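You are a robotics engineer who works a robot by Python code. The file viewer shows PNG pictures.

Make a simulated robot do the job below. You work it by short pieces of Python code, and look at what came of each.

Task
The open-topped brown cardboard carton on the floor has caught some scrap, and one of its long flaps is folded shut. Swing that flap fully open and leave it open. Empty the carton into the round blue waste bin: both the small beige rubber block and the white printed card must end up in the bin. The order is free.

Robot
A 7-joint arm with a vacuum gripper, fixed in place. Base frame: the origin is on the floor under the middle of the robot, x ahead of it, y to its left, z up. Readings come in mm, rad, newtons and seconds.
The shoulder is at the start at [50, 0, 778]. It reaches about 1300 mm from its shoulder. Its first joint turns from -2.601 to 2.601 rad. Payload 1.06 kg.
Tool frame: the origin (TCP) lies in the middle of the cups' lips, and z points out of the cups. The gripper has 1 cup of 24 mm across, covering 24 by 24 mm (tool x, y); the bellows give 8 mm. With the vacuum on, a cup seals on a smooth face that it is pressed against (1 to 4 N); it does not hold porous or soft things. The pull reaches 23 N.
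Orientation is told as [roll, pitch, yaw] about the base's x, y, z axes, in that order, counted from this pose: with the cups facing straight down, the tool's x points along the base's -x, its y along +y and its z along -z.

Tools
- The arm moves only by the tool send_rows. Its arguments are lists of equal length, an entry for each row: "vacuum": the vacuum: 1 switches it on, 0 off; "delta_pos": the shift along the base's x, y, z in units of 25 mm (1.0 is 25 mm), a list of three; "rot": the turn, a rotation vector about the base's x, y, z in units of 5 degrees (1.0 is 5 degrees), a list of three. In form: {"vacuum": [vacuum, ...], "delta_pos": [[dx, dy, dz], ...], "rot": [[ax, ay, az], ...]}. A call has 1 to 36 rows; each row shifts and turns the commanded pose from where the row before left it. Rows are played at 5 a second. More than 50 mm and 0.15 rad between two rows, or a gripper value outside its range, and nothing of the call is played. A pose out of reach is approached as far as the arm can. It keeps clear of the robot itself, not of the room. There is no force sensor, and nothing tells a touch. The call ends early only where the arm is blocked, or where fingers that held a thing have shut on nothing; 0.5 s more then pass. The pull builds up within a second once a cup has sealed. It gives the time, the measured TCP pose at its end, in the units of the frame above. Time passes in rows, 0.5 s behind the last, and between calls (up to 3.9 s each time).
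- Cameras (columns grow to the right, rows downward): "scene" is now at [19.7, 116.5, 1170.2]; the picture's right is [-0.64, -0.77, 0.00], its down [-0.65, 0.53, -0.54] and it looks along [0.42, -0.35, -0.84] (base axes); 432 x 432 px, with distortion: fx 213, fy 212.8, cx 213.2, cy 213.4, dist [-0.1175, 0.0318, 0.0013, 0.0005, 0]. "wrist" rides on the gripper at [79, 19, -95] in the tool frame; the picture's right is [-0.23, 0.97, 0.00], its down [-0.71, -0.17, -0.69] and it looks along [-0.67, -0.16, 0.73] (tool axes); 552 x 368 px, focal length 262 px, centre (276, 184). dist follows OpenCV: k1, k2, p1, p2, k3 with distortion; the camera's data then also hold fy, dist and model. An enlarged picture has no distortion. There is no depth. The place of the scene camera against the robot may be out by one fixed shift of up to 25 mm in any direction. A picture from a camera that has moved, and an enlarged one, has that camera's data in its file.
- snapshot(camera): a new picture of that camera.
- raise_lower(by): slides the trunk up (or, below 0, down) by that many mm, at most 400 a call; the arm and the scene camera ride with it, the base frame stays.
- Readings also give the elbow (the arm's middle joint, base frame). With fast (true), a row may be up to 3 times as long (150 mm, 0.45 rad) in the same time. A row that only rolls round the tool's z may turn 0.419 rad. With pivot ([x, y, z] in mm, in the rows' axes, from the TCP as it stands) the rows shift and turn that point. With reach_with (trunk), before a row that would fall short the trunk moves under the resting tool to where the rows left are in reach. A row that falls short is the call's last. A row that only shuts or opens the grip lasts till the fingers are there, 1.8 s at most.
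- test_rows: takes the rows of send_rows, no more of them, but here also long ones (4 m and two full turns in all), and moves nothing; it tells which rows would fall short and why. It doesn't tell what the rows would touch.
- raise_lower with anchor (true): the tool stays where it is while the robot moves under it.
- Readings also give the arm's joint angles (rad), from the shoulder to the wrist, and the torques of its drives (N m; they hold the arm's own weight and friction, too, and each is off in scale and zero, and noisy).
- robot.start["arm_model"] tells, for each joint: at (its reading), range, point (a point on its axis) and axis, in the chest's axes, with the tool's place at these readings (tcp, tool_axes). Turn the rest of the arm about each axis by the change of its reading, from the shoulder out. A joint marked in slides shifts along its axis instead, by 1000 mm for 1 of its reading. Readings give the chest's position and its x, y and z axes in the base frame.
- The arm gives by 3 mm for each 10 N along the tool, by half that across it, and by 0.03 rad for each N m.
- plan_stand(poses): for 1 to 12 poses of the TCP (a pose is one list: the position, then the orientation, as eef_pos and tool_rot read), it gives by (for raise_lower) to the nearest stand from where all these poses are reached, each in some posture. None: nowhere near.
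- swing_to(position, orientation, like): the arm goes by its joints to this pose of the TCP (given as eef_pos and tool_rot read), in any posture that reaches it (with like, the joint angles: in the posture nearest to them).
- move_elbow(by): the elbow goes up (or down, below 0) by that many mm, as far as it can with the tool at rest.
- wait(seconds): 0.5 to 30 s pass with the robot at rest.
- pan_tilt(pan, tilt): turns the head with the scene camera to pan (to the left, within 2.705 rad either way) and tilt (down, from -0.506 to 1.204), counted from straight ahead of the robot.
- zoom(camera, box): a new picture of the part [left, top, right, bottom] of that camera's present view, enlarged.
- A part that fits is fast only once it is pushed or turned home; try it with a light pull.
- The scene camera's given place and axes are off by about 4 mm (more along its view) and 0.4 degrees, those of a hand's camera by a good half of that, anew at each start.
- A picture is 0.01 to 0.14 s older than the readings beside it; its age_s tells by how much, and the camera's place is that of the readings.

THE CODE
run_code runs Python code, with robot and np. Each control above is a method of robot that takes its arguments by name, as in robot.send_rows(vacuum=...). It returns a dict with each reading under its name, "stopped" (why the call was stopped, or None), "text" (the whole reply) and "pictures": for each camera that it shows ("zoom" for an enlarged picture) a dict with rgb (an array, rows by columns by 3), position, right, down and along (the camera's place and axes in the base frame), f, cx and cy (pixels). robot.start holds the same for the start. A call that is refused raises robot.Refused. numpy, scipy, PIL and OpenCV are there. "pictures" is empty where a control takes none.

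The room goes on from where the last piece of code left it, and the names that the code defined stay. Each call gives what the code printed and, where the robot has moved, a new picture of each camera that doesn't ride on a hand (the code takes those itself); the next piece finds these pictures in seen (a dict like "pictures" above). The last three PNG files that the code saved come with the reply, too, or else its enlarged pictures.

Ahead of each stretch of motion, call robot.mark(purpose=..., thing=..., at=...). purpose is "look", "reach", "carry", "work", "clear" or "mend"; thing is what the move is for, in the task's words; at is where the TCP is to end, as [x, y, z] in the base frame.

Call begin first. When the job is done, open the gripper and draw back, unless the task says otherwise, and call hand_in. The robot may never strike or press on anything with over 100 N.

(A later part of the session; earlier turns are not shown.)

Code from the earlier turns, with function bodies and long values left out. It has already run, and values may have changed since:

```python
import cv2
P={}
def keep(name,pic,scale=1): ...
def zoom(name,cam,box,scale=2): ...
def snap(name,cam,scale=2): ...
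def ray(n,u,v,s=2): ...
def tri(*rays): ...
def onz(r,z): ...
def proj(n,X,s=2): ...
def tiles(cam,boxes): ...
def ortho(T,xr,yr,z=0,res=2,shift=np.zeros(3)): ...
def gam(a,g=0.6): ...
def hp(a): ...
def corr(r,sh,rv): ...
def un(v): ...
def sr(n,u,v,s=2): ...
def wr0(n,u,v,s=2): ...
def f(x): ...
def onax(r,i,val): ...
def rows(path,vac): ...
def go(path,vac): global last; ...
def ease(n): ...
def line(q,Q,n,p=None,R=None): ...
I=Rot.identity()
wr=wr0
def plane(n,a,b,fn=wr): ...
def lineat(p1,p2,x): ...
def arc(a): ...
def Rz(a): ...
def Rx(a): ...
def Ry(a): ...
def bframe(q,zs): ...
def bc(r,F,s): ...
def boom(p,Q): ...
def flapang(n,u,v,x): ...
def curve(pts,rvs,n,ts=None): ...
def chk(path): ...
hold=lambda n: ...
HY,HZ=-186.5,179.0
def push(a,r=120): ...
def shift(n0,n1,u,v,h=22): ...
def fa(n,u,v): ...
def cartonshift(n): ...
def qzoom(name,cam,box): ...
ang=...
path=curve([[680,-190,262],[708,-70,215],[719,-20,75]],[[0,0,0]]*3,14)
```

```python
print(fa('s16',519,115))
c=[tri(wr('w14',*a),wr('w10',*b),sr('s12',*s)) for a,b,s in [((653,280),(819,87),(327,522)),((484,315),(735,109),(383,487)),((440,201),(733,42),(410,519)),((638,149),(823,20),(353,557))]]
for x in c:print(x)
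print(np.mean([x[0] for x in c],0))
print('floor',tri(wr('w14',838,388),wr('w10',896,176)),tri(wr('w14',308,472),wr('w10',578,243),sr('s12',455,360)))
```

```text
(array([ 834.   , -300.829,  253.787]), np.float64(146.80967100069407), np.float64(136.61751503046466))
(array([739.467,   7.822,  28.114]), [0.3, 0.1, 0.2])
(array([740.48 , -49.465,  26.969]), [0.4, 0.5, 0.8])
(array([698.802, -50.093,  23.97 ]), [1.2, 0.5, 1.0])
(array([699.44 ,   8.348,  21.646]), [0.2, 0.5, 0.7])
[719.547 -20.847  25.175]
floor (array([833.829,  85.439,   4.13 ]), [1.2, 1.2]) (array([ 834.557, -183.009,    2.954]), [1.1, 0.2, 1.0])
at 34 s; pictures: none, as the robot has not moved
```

```python
robot.mark(purpose='reach',thing='small beige rubber block',at=[719,-20.5,22.5])
go([([719,-20.5,z],I) for z in (64,48,36,29,25,22.5,22.5,22.5)],[0,0,0,0,1,1,1,1])
snap('w15','wrist')
```

```text
t: 35.3
eef_pos: [719.8, -19.5, 24.2]
tool_rot: [-0.001, -0.002, 0.002]
joint angles: [0.03, 0.93, 0.187, 0.168, 0.0, -0.93, -0.031]
joint torques: [0.22, 0.96, -4.98, 1.81, 0.14, -0.12, -0.11]
elbow: [639.2, -17.3, 274.9]
joints allow a turn about the tool's z of: [2.967, -2.967]
trunk travel left (down, up): [-208.0, 502.0]
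chest position: [-1.2, -0.8, 714.6]
chest axes: [[1.0, 0.0, 0.0004], [0.0, 1.0, -0.0001], [-0.0004, 0.0001, 1.0]]
head pan, tilt: [-0.691, 0.997]
w15 (368, 552, 3) {'position': array([640.2,  -0.5, 119.2]), 'right': array([0.233, 0.973, 0.003]), 'down': array([ 0.708, -0.172,  0.685]), 'along': array([ 0.666, -0.158, -0.729]), 'f': 261.6, 'cx': 276.0, 'cy': 184.0, 'age_s': 0.027}
at 35 s; pictures: scene, w15.png
```

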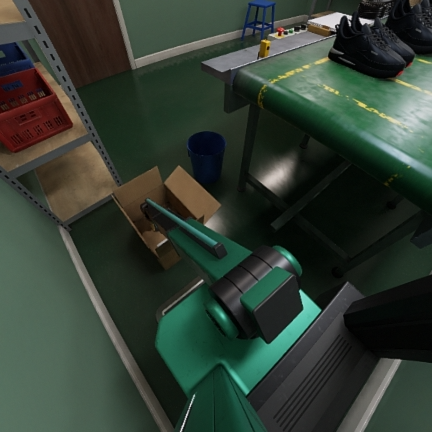

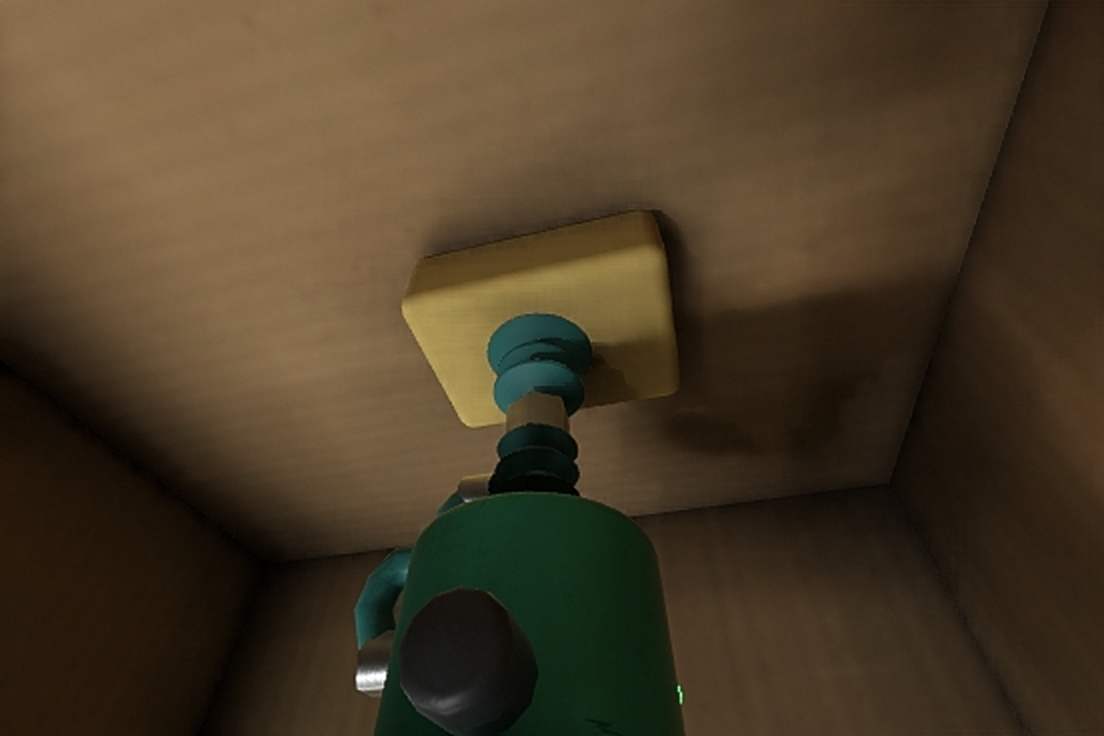

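```python
robot.mark(purpose='carry',thing='small beige rubber block',at=[873,-524,225])
path=curve([[719,-24,100],[725,-75,245],[752,-220,318],[830,-410,328],[873,-524,315]],[[0,0,0]]*5,26);chk(path)
go(path,1)
snap('w16','wrist')
zoom('s17','scene',[135,85,265,215])
```

```text
max step 41.94501098803535 0.0 every row is in reach
t: 41.0
eef_pos: [874.1, -523.8, 314.8]
tool_rot: [-0.001, 0.0, 0.002]
joint angles: [0.565, 1.361, 0.267, 0.251, 0.0, -1.361, -0.567]
joint torques: [0.06, 6.23, -2.5, -0.34, -0.1, 0.26, 0.08]
elbow: [790.8, -473.9, 529.6]
joints allow a turn about the tool's z of: [3.491, -2.443]
trunk travel left (down, up): [-208.0, 502.0]
chest position: [-1.0, -0.8, 714.6]
chest axes: [[1.0, 0.0, 0.0], [0.0, 1.0, 0.0], [0.0, 0.0, 1.0]]
head pan, tilt: [-0.691, 0.997]
w16 (368, 552, 3) {'position': array([ 794.1, -505.4,  408.7]), 'right': array([0.234, 0.972, 0.002]), 'down': array([ 0.708, -0.171,  0.686]), 'along': array([ 0.667, -0.159, -0.728]), 'f': 261.6, 'cx': 276.0, 'cy': 184.0, 'age_s': 0.037}
s17 (432, 432, 3) {'position': array([  19.8,  116.4, 1107.1]), 'right': array([-0.637, -0.771,  0.   ]), 'down': array([-0.647,  0.535, -0.543]), 'along': array([ 0.419, -0.346, -0.84 ]), 'f': 665.6, 'cx': 260.8, 'cy': 426.8, 'age_s': 0.021}
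at 41 s; pictures: scene, w16.png, s17.png
```

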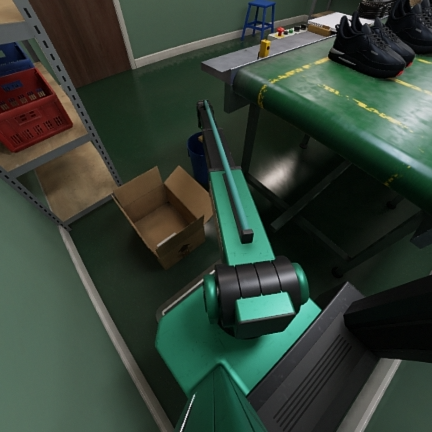

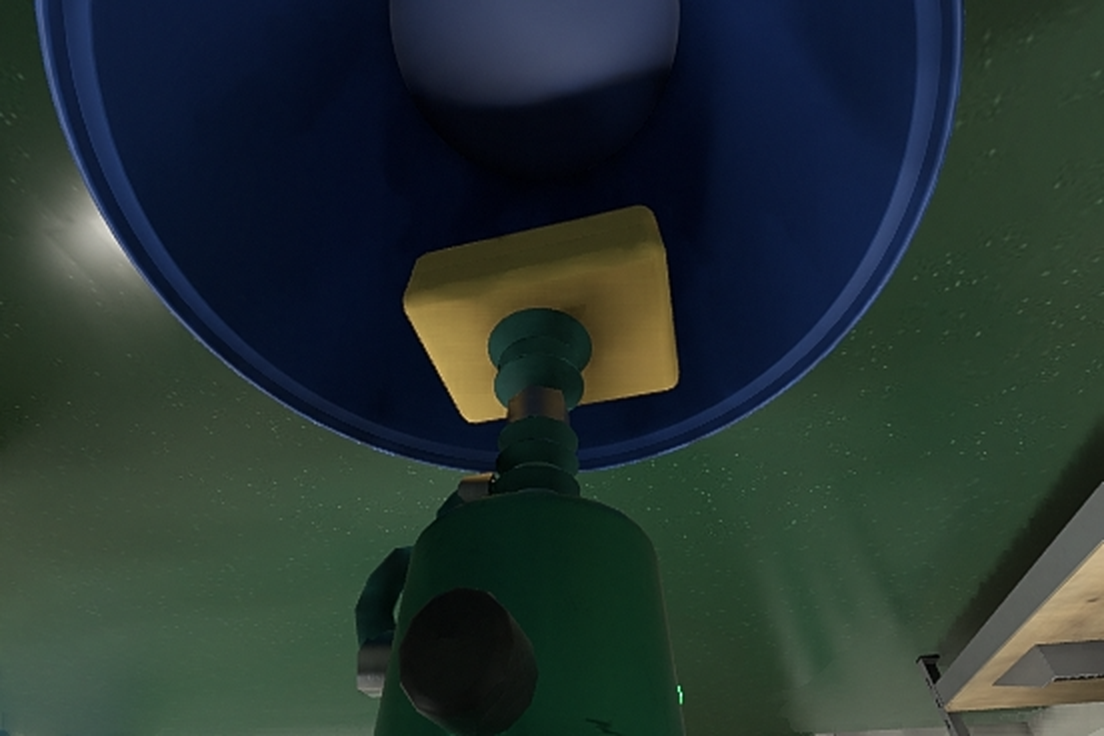

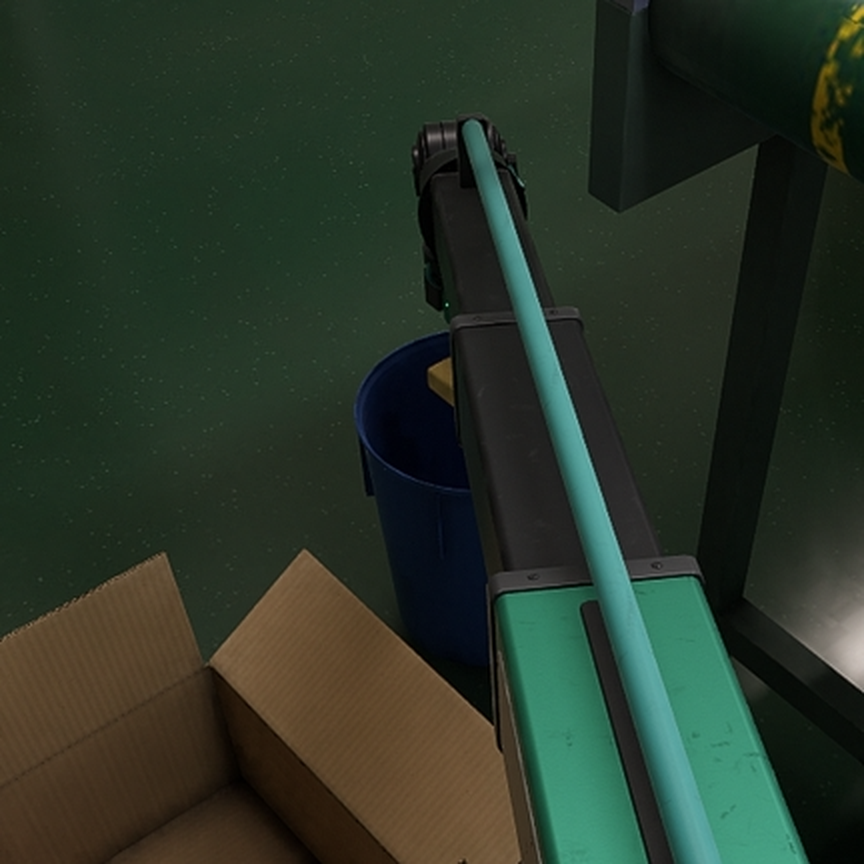

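```python
robot.mark(purpose='carry',thing='small beige rubber block',at=[883,-530,195])
go(line([883,-530,195],I,6),1)
robot.mark(purpose='clear',thing='small beige rubber block',at=[883,-530,195])
go(hold(3),0)
snap('w17','wrist')
```

```text
t: 42.7
eef_pos: [884.4, -529.3, 194.0]
tool_rot: [-0.001, -0.002, 0.002]
joint angles: [0.565, 1.25, 0.288, 0.272, 0.0, -1.248, -0.567]
joint torques: [0.32, 6.08, -3.29, -0.28, 0.04, 0.08, 0.02]
elbow: [802.5, -476.7, 417.4]
joints allow a turn about the tool's z of: [3.491, -2.443]
trunk travel left (down, up): [-208.0, 502.0]
chest position: [-1.0, -0.8, 714.6]
chest axes: [[1.0, 0.0, 0.0001], [0.0, 1.0, 0.0], [-0.0001, 0.0, 1.0]]
head pan, tilt: [-0.691, 0.997]
t: 43.8
eef_pos: [884.5, -529.2, 193.8]
tool_rot: [-0.001, -0.002, 0.002]
joint angles: [0.565, 1.25, 0.288, 0.272, 0.0, -1.248, -0.567]
joint torques: [-0.22, 28.39, -10.27, -7.58, 0.0, 0.07, -0.02]
elbow: [802.5, -476.7, 417.4]
joints allow a turn about the tool's z of: [3.491, -2.443]
trunk travel left (down, up): [-208.0, 502.0]
chest position: [-1.0, -0.8, 714.6]
chest axes: [[1.0, 0.0, 0.0], [0.0, 1.0, 0.0], [0.0, 0.0, 1.0]]
head pan, tilt: [-0.691, 0.997]
w17 (368, 552, 3) {'position': array([ 804.7, -509.7,  288.1]), 'right': array([0.233, 0.973, 0.   ]), 'down': array([ 0.708, -0.17 ,  0.686]), 'along': array([ 0.667, -0.16 , -0.728]), 'f': 261.6, 'cx': 276.0, 'cy': 184.0, 'age_s': 0.033}
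at 44 s; pictures: scene, w17.png
```

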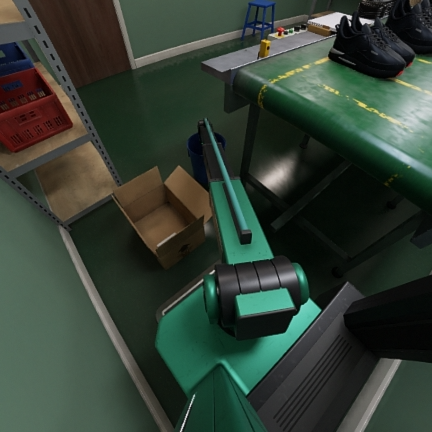

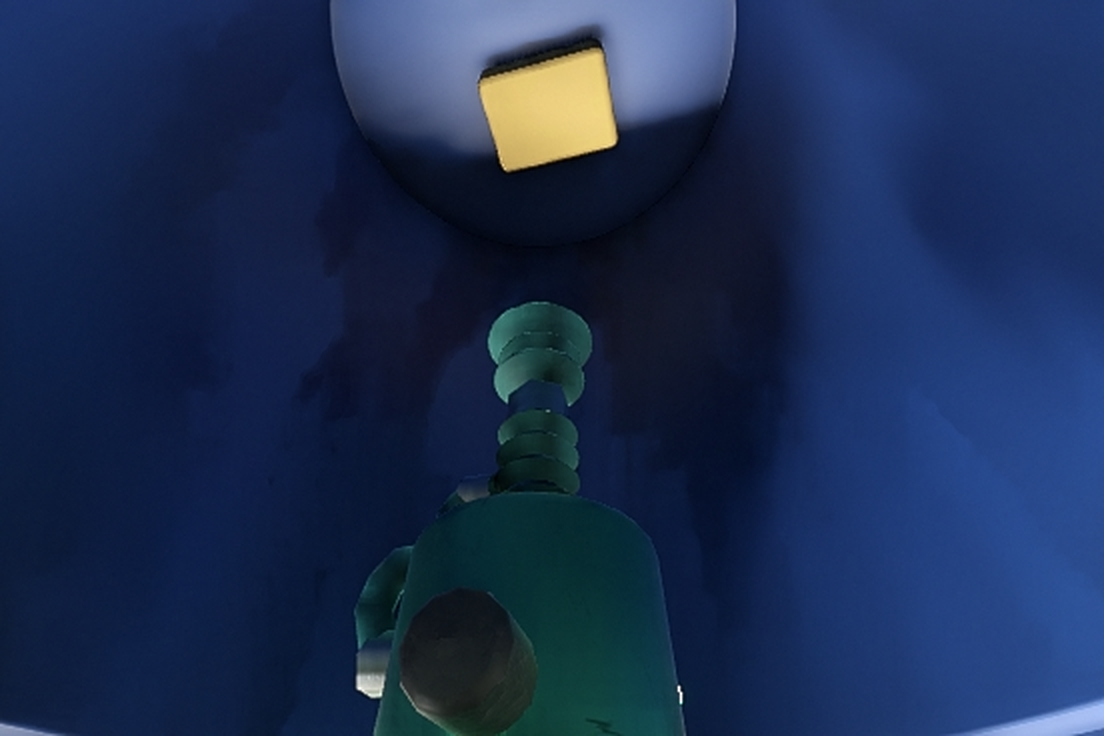

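```python
print('card',onz(sr('s12',372,653),4.5),onz(sr('s12',497,567),4.5),'near tip',onz(sr('s12',360,681),316),onz(sr('s12',586,518),316))
def clear(p,Q,tip=(445.5,316)):
    W,a,_,pit,az,L=boom(p,Q);ph=np.radians(pit)
    return dict(perp=round((W[0]-tip[0])*np.sin(ph)-(tip[1]-W[2])*np.cos(ph),1),s=round((W[0]-tip[0])*np.cos(ph)+(tip[1]-W[2])*np.sin(ph)),collar=round(127+(L-480-19)/2),pitch=round(pit,2))
for z in (120,80,45,20,5,0): print(z,clear([599+0.268*z,-15,z],Ry(15)))
path=curve([[878,-526,285],[840,-440,318],[740,-250,305],[672,-70,245],[634,-17,130],[611,-15,45]],[[0,0,0],[0,1,0],[0,5,0],[0,11,0],[0,15,0],[0,15,0]],30);chk(path)
print(robot.test_rows(**rows(path+[([599,-15,-1],Ry(15))],0))['text'])
print(robot.test_rows(**rows(path+[([597,-15,-8],Ry(15))],0))['text'])
robot.mark(purpose='reach',thing='white printed card',at=[599,-15,0])
go(path,0)
snap('w18','wrist')
zoom('s18','scene',[105,150,230,275]);print(cartonshift('s18'))
```

```text
card [618.988  42.284   4.5  ] [619.027 -86.286   4.5  ] near tip [443.557  77.287 316.   ] [447.365 -95.461 316.   ]
120 {'perp': np.float64(119.8), 's': 203, 'collar': 254, 'pitch': np.float64(32.87)}
80 {'perp': np.float64(91.4), 's': 211, 'collar': 260, 'pitch': np.float64(35.82)}
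45 {'perp': np.float64(67.2), 's': 222, 'collar': 267, 'pitch': np.float64(38.31)}
20 {'perp': np.float64(50.4), 's': 230, 'collar': 273, 'pitch': np.float64(40.03)}
5 {'perp': np.float64(40.5), 's': 236, 'collar': 276, 'pitch': np.float64(41.04)}
0 {'perp': np.float64(37.2), 's': 238, 'collar': 277, 'pitch': np.float64(41.37)}
max step 41.05801257399237 1.2763395092836936 every row is in reach
every row is in reach
would fall short: row 31 (row 31: the arm would meet the robot's body; short by 4.0 mm and 0.0 rad; the last pose is in reach with the trunk moved by -50.0 mm; with reach_with the robot looks for a place from which the rows are in reach)
t: 50.2
eef_pos: [611.6, -12.9, 42.6]
tool_rot: [-0.001, 0.259, 0.001]
joint angles: [0.023, 0.901, 0.155, 0.145, -0.007, -1.161, -0.019]
joint torques: [-0.04, 17.82, -20.44, -15.19, 0.03, -0.15, -0.02]
elbow: [583.2, -11.6, 291.2]
joints allow a turn about the tool's z of: [2.967, -2.967]
trunk travel left (down, up): [-208.0, 502.0]
chest position: [-1.0, -0.8, 714.6]
chest axes: [[1.0, 0.0, 0.0], [0.0, 1.0, -0.0001], [0.0, 0.0001, 1.0]]
head pan, tilt: [-0.691, 0.997]
w18 (368, 552, 3) {'position': array([559.8,   5.7, 155.2]), 'right': array([ 0.226,  0.972, -0.061]), 'down': array([ 0.861, -0.17 ,  0.48 ]), 'along': array([ 0.456, -0.161, -0.875]), 'f': 261.6, 'cx': 276.0, 'cy': 184.0, 'age_s': 0.03}
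s18 (432, 432, 3) {'position': array([  19.8,  116.5, 1107.1]), 'right': array([-0.637, -0.771,  0.   ]), 'down': array([-0.647,  0.535, -0.543]), 'along': array([ 0.419, -0.346, -0.84 ]), 'f': 706.4, 'cx': 374.9, 'cy': 219.6, 'age_s': 0.047}
[[-0.02 -0.02  1.  ]
 [ 0.06 -0.    0.96]
 [ 0.04 -0.09  0.98]]
at 50 s; pictures: scene, w18.png, s18.png
```

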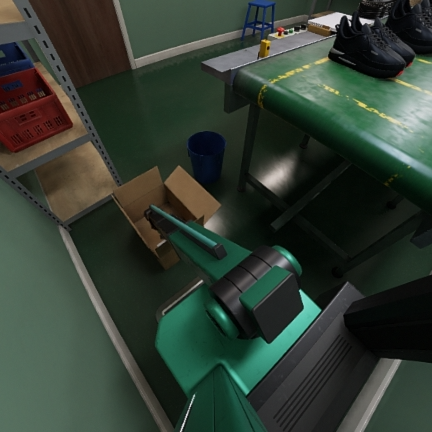

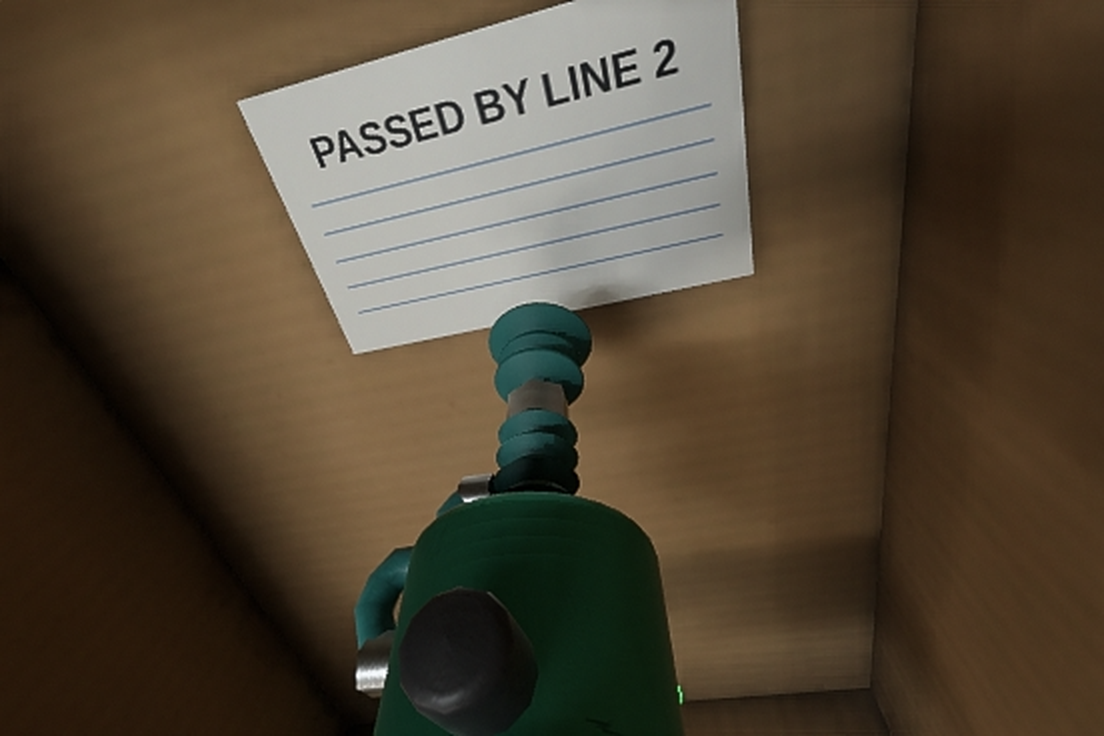

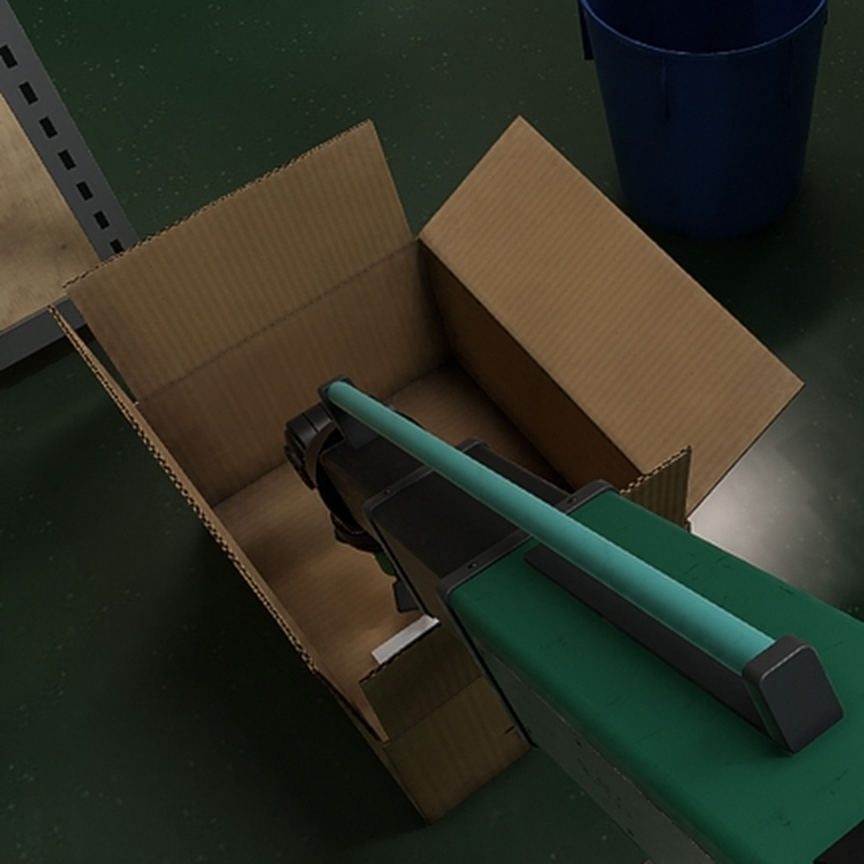

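```python
print([onz(wr('w18',*p),4.5) for p in [(354,353),(753,274),(237,102)]], tri(wr('w18',753,274),sr('s12',372,653)), tri(wr('w18',354,353),sr('s12',497,567)))
robot.mark(purpose='reach',thing='white printed card',at=[598.5,-18,0.5])
go([([598.4+0.268*z,-18,z],Ry(15)) for z in (36,24,14,8,4,1.5,0.5,0.5,0.5)],[0,0,0,0,1,1,1,1,1])
snap('w19','wrist')
zoom('s19','scene',[105,150,230,275]);print(cartonshift('s19'))
```

```text
[array([619.329, -84.793,   4.5  ]), array([618.454,  43.172,   4.5  ]), array([543.024, -85.663,   4.5  ])] (array([617.338,  42.453,   7.509]), [0.1, 0.1]) (array([620.741, -86.868,   1.114]), [0.1, 0.1])
t: 52.1
eef_pos: [601.1, -18.3, 4.4]
tool_rot: [0.0, 0.255, -0.001]
joint angles: [0.03, 0.852, 0.164, 0.154, -0.009, -1.108, -0.024]
joint torques: [0.52, 3.37, -12.02, -7.13, 0.03, -0.02, -0.08]
elbow: [575.8, -15.8, 253.6]
joints allow a turn about the tool's z of: [2.967, -2.967]
trunk travel left (down, up): [-208.0, 502.0]
chest position: [-1.3, -0.8, 714.6]
chest axes: [[1.0, 0.0001, 0.0006], [-0.0001, 1.0, -0.0001], [-0.0006, 0.0001, 1.0]]
head pan, tilt: [-0.691, 0.997]
w19 (368, 552, 3) {'position': array([548.9,   2. , 115.2]), 'right': array([ 0.228,  0.972, -0.058]), 'down': array([ 0.858, -0.172,  0.484]), 'along': array([ 0.46 , -0.16 , -0.873]), 'f': 261.6, 'cx': 276.0, 'cy': 184.0, 'age_s': 0.039}
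s19 (432, 432, 3) {'position': array([  19.3,  116.5, 1107.1]), 'right': array([-0.637, -0.771, -0.   ]), 'down': array([-0.647,  0.535, -0.544]), 'along': array([ 0.419, -0.346, -0.839]), 'f': 706.4, 'cx': 374.9, 'cy': 219.6, 'age_s': 0.023}
[[0.13 0.12 0.97]
 [0.12 0.09 0.85]
 [0.07 0.   0.98]]
at 52 s; pictures: scene, w19.png, s19.png
```

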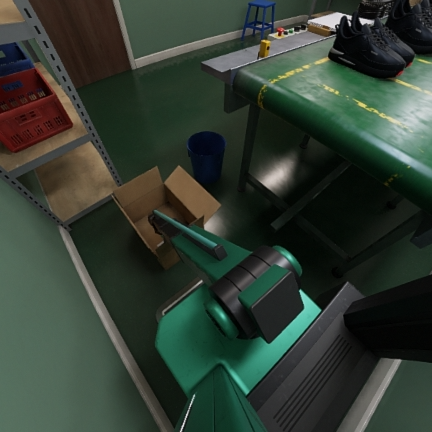

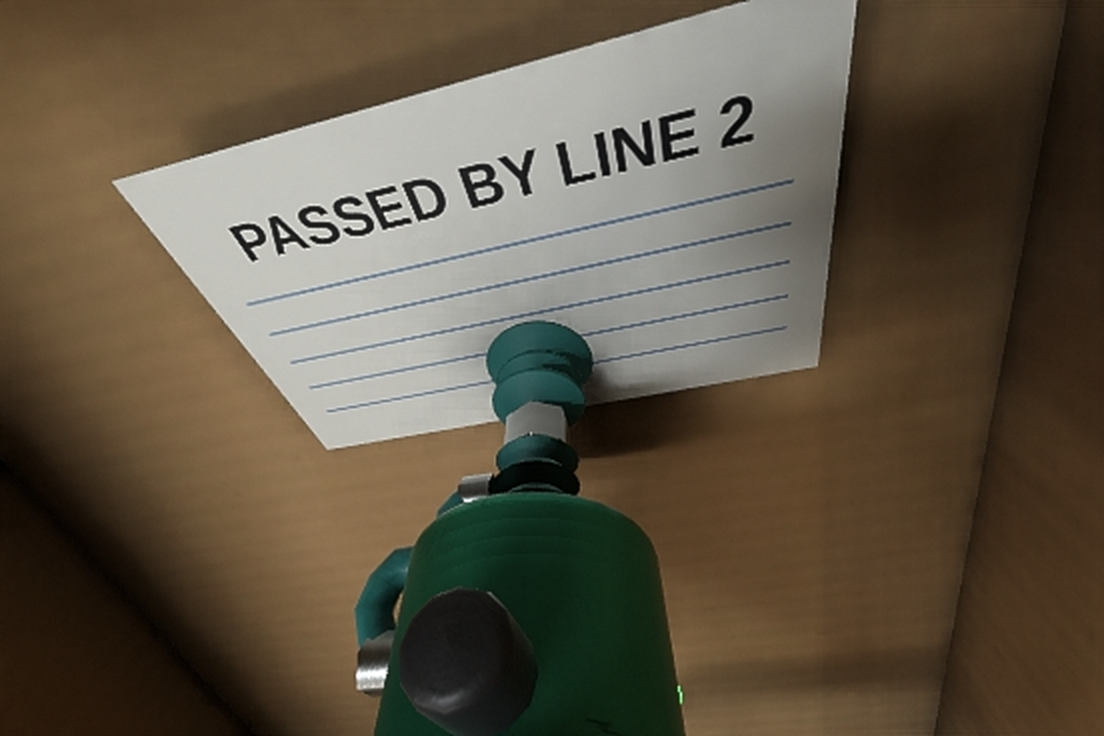

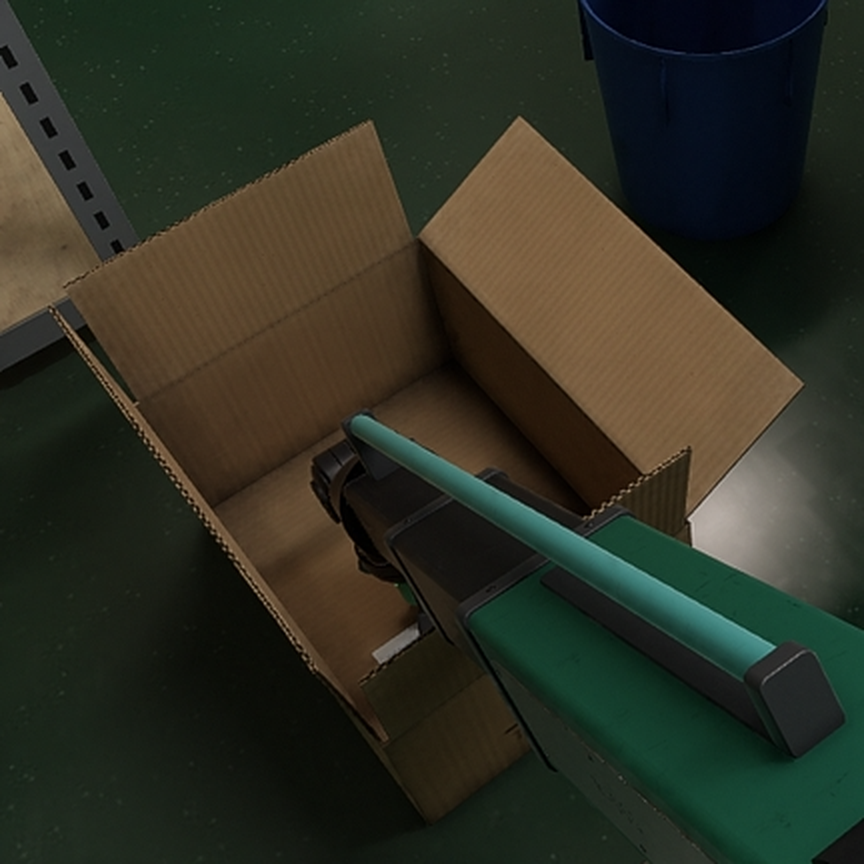

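```python
robot.mark(purpose='carry',thing='white printed card',at=[886,-528,195])
path=curve([[611,-19,45],[636,-26,135],[680,-80,255],[745,-250,312],[840,-430,322],[882,-524,305]],[[0,15,0],[0,13,0],[0,8,0],[0,3,0],[0,0,0],[0,0,0]],30);chk(path)
go(path,1)
snap('w20','wrist')
zoom('s20','scene',[105,150,230,275]);print(cartonshift('s20'))
```

```text
max step 38.9240785669045 1.2881752630236498 every row is in reach
t: 58.5
eef_pos: [883.7, -524.3, 303.5]
tool_rot: [0.002, 0.0, 0.002]
joint angles: [0.562, 1.353, 0.269, 0.26, 0.002, -1.354, -0.562]
joint torques: [0.03, 17.53, -5.23, -1.94, -0.02, 0.12, 0.03]
elbow: [801.6, -472.3, 518.5]
joints allow a turn about the tool's z of: [3.491, -2.443]
trunk travel left (down, up): [-208.0, 502.0]
chest position: [-1.0, -0.8, 714.6]
chest axes: [[1.0, 0.0, 0.0], [0.0, 1.0, 0.0], [0.0, 0.0, 1.0]]
head pan, tilt: [-0.691, 0.997]
w20 (368, 552, 3) {'position': array([ 804.4, -504.3,  398.4]), 'right': array([0.235, 0.972, 0.   ]), 'down': array([ 0.709, -0.172,  0.684]), 'along': array([ 0.665, -0.161, -0.73 ]), 'f': 261.6, 'cx': 276.0, 'cy': 184.0, 'age_s': 0.036}
s20 (432, 432, 3) {'position': array([  19.8,  116.4, 1107.1]), 'right': array([-0.637, -0.771,  0.   ]), 'down': array([-0.647,  0.535, -0.543]), 'along': array([ 0.419, -0.346, -0.84 ]), 'f': 706.4, 'cx': 374.9, 'cy': 219.6, 'age_s': 0.019}
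[[-0.02 -0.    1.  ]
 [ 0.06  0.06  0.89]
 [-0.01 -0.06  0.97]]
at 59 s; pictures: scene, w20.png, s20.png
```

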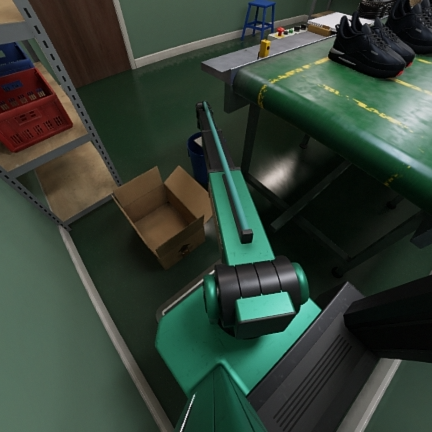

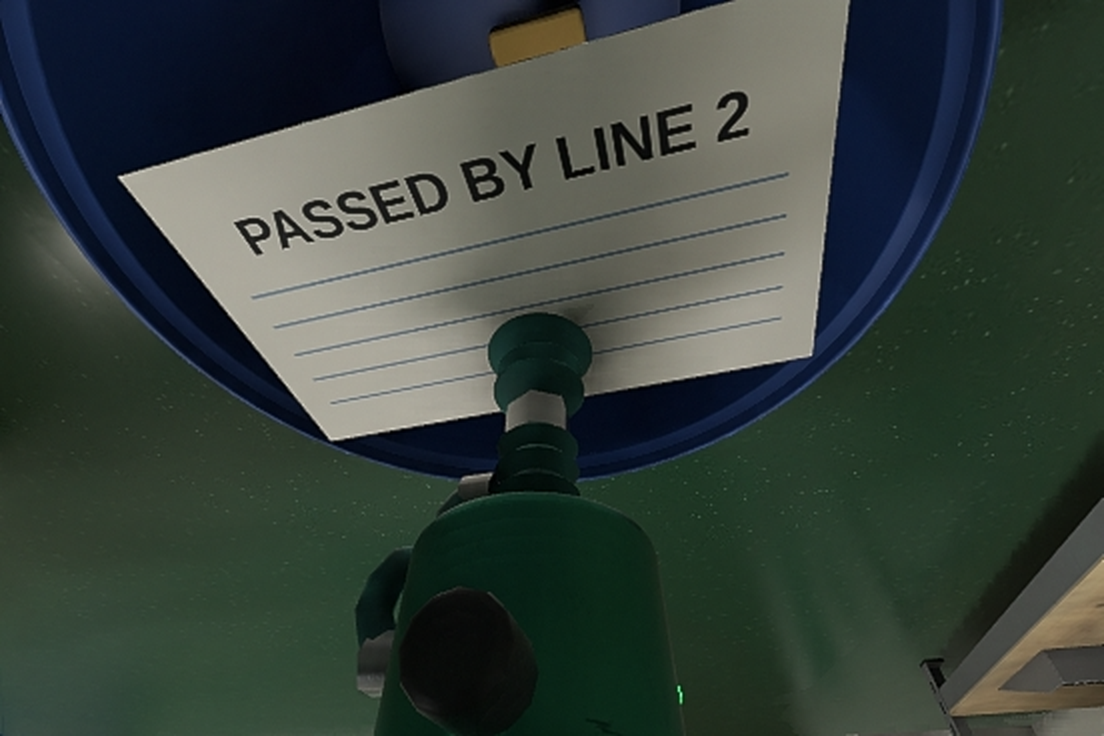

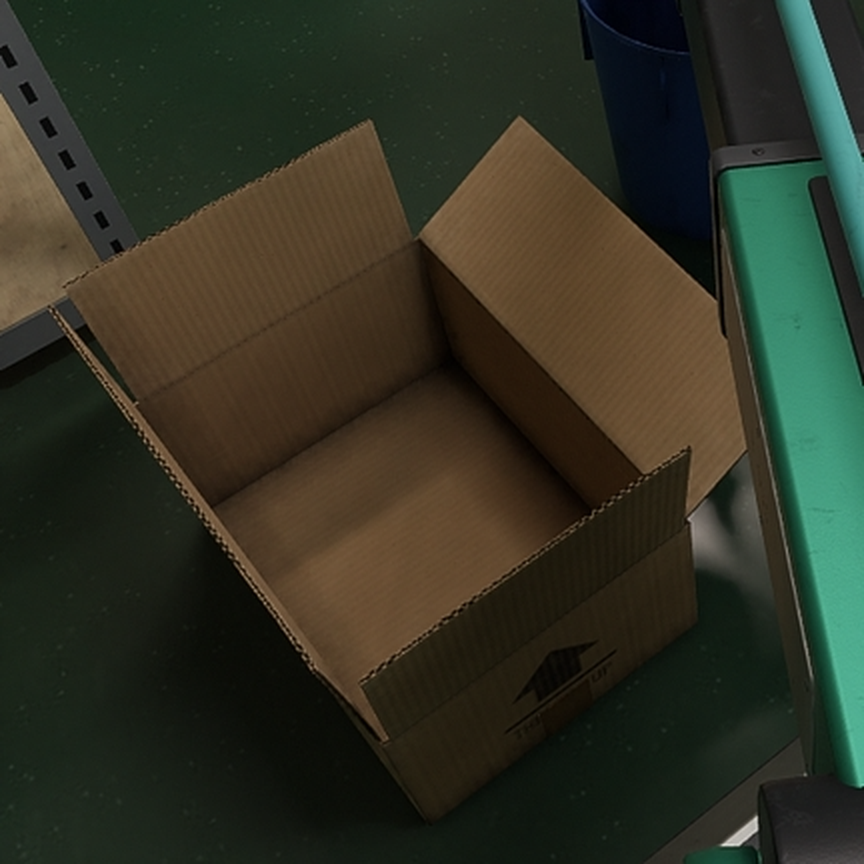

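```python
robot.mark(purpose='carry',thing='white printed card',at=[886,-528,195])
go(line([886,-528,195],I,6),1)
robot.mark(purpose='clear',thing='white printed card',at=[886,-528,195])
go(hold(3),0)
snap('w21','wrist')
```

```text
t: 60.1
eef_pos: [887.1, -526.6, 193.4]
tool_rot: [0.001, 0.0, 0.002]
joint angles: [0.562, 1.251, 0.286, 0.278, 0.0, -1.251, -0.562]
joint torques: [-0.18, 16.92, -6.36, -3.54, 0.05, 0.22, 0.01]
elbow: [806.5, -479.3, 419.2]
joints allow a turn about the tool's z of: [3.491, -2.443]
trunk travel left (down, up): [-208.0, 502.0]
chest position: [-1.1, -0.8, 714.6]
chest axes: [[1.0, 0.0, 0.0001], [0.0, 1.0, -0.0001], [-0.0001, 0.0001, 1.0]]
head pan, tilt: [-0.691, 0.997]
t: 61.3
eef_pos: [887.8, -527.8, 194.5]
tool_rot: [0.001, 0.0, 0.002]
joint angles: [0.562, 1.251, 0.286, 0.278, 0.0, -1.251, -0.562]
joint torques: [-0.29, 28.36, -10.08, -6.8, 0.02, 0.15, -0.06]
elbow: [809.0, -476.6, 419.8]
joints allow a turn about the tool's z of: [3.491, -2.443]
trunk travel left (down, up): [-208.0, 502.0]
chest position: [-1.0, -0.8, 714.6]
chest axes: [[1.0, 0.0, 0.0], [0.0, 1.0, 0.0], [0.0, 0.0, 1.0]]
head pan, tilt: [-0.691, 0.997]
w21 (368, 552, 3) {'position': array([ 808.7, -507.8,  288.4]), 'right': array([0.235, 0.972, 0.001]), 'down': array([ 0.708, -0.172,  0.685]), 'along': array([ 0.666, -0.16 , -0.729]), 'f': 261.6, 'cx': 276.0, 'cy': 184.0, 'age_s': 0.015}
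at 61 s; pictures: scene, w21.png
```

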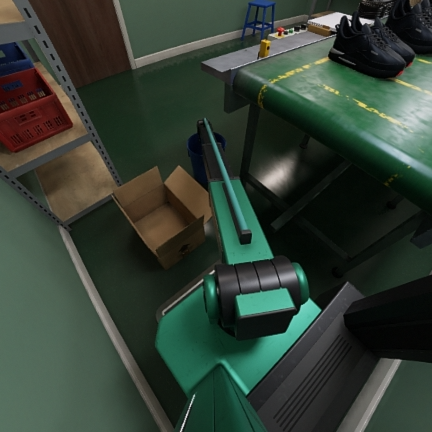

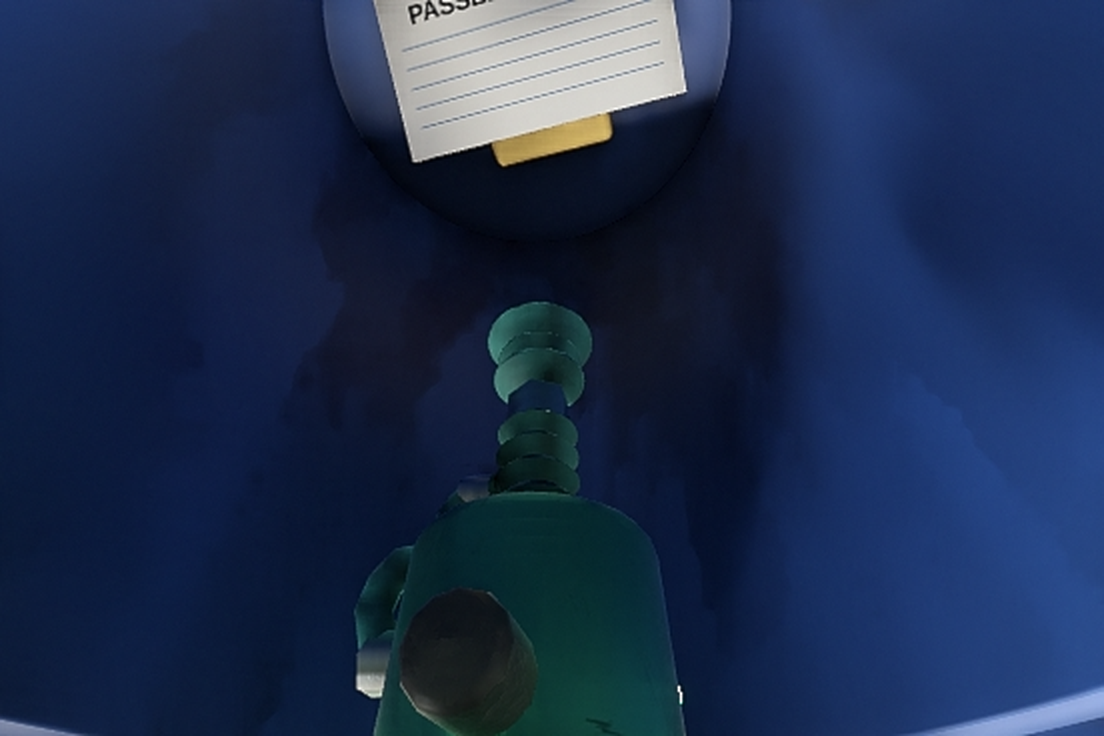

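```python
robot.mark(purpose='clear',thing='round blue waste bin',at=[770,-380,420])
path=curve([[880,-522,290],[835,-460,365],[770,-380,420]],[[0,0,0]]*3,12);chk(path)
go(path,0)
snap('w22','wrist')
zoom('s21','scene',[105,150,230,275]);print(cartonshift('s21'),'flap',shift('s16','s21',519,120),'bin',shift('s10','s21',596,36))
```

```text
max step 39.50648835915905 0.0 every row is in reach
t: 64.2
eef_pos: [769.4, -379.2, 419.3]
tool_rot: [0.001, 0.0, 0.002]
joint angles: [0.485, 1.445, 0.175, 0.166, 0.0, -1.445, -0.485]
joint torques: [0.59, 22.74, -3.89, -2.88, 0.13, 0.0, -0.06]
elbow: [679.8, -334.1, 624.0]
joints allow a turn about the tool's z of: [3.491, -2.443]
trunk travel left (down, up): [-208.0, 502.0]
chest position: [-1.0, -0.8, 714.6]
chest axes: [[1.0, 0.0, 0.0], [0.0, 1.0, 0.0], [0.0, 0.0, 1.0]]
head pan, tilt: [-0.691, 0.997]
w22 (368, 552, 3) {'position': array([ 690.6, -359.2,  513. ]), 'right': array([0.237, 0.972, 0.001]), 'down': array([ 0.706, -0.173,  0.687]), 'along': array([ 0.668, -0.162, -0.727]), 'f': 261.6, 'cx': 276.0, 'cy': 184.0, 'age_s': 0.045}
s21 (432, 432, 3) {'position': array([  19.8,  116.4, 1107.1]), 'right': array([-0.637, -0.771,  0.   ]), 'down': array([-0.647,  0.535, -0.543]), 'along': array([ 0.419, -0.346, -0.84 ]), 'f': 706.4, 'cx': 374.9, 'cy': 219.6, 'age_s': 0.029}
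[[-0.03  0.    1.  ]
 [ 0.03  0.03  0.92]
 [-0.01 -0.05  0.98]] flap [-0.02  0.03  1.  ] bin [ 0.1  -0.13  0.96]
at 64 s; pictures: scene, w22.png, s21.png
```

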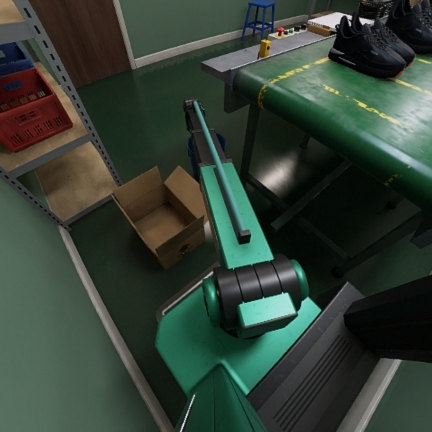

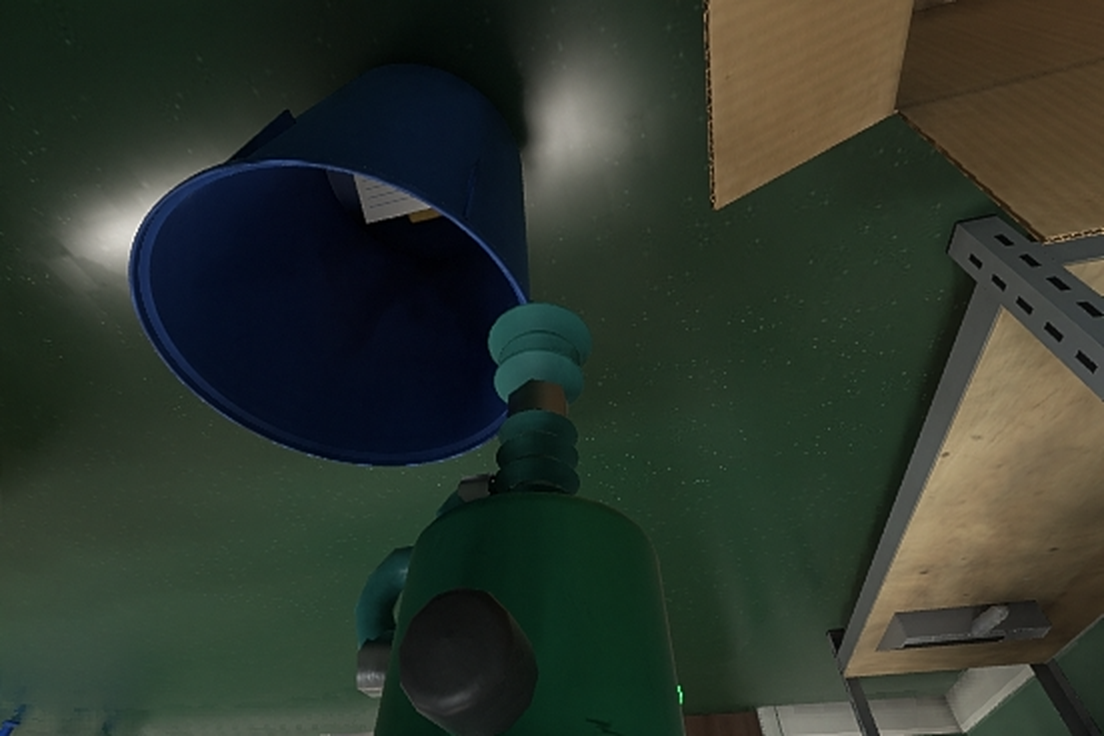

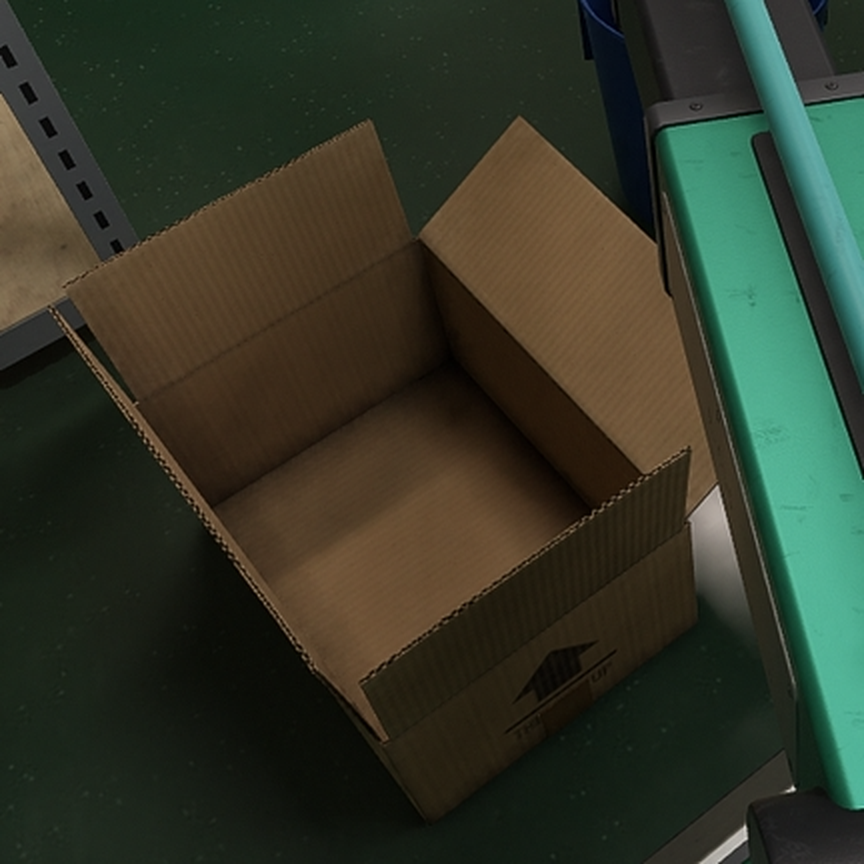

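Request:
hand_in()

```text
Handed in.
```

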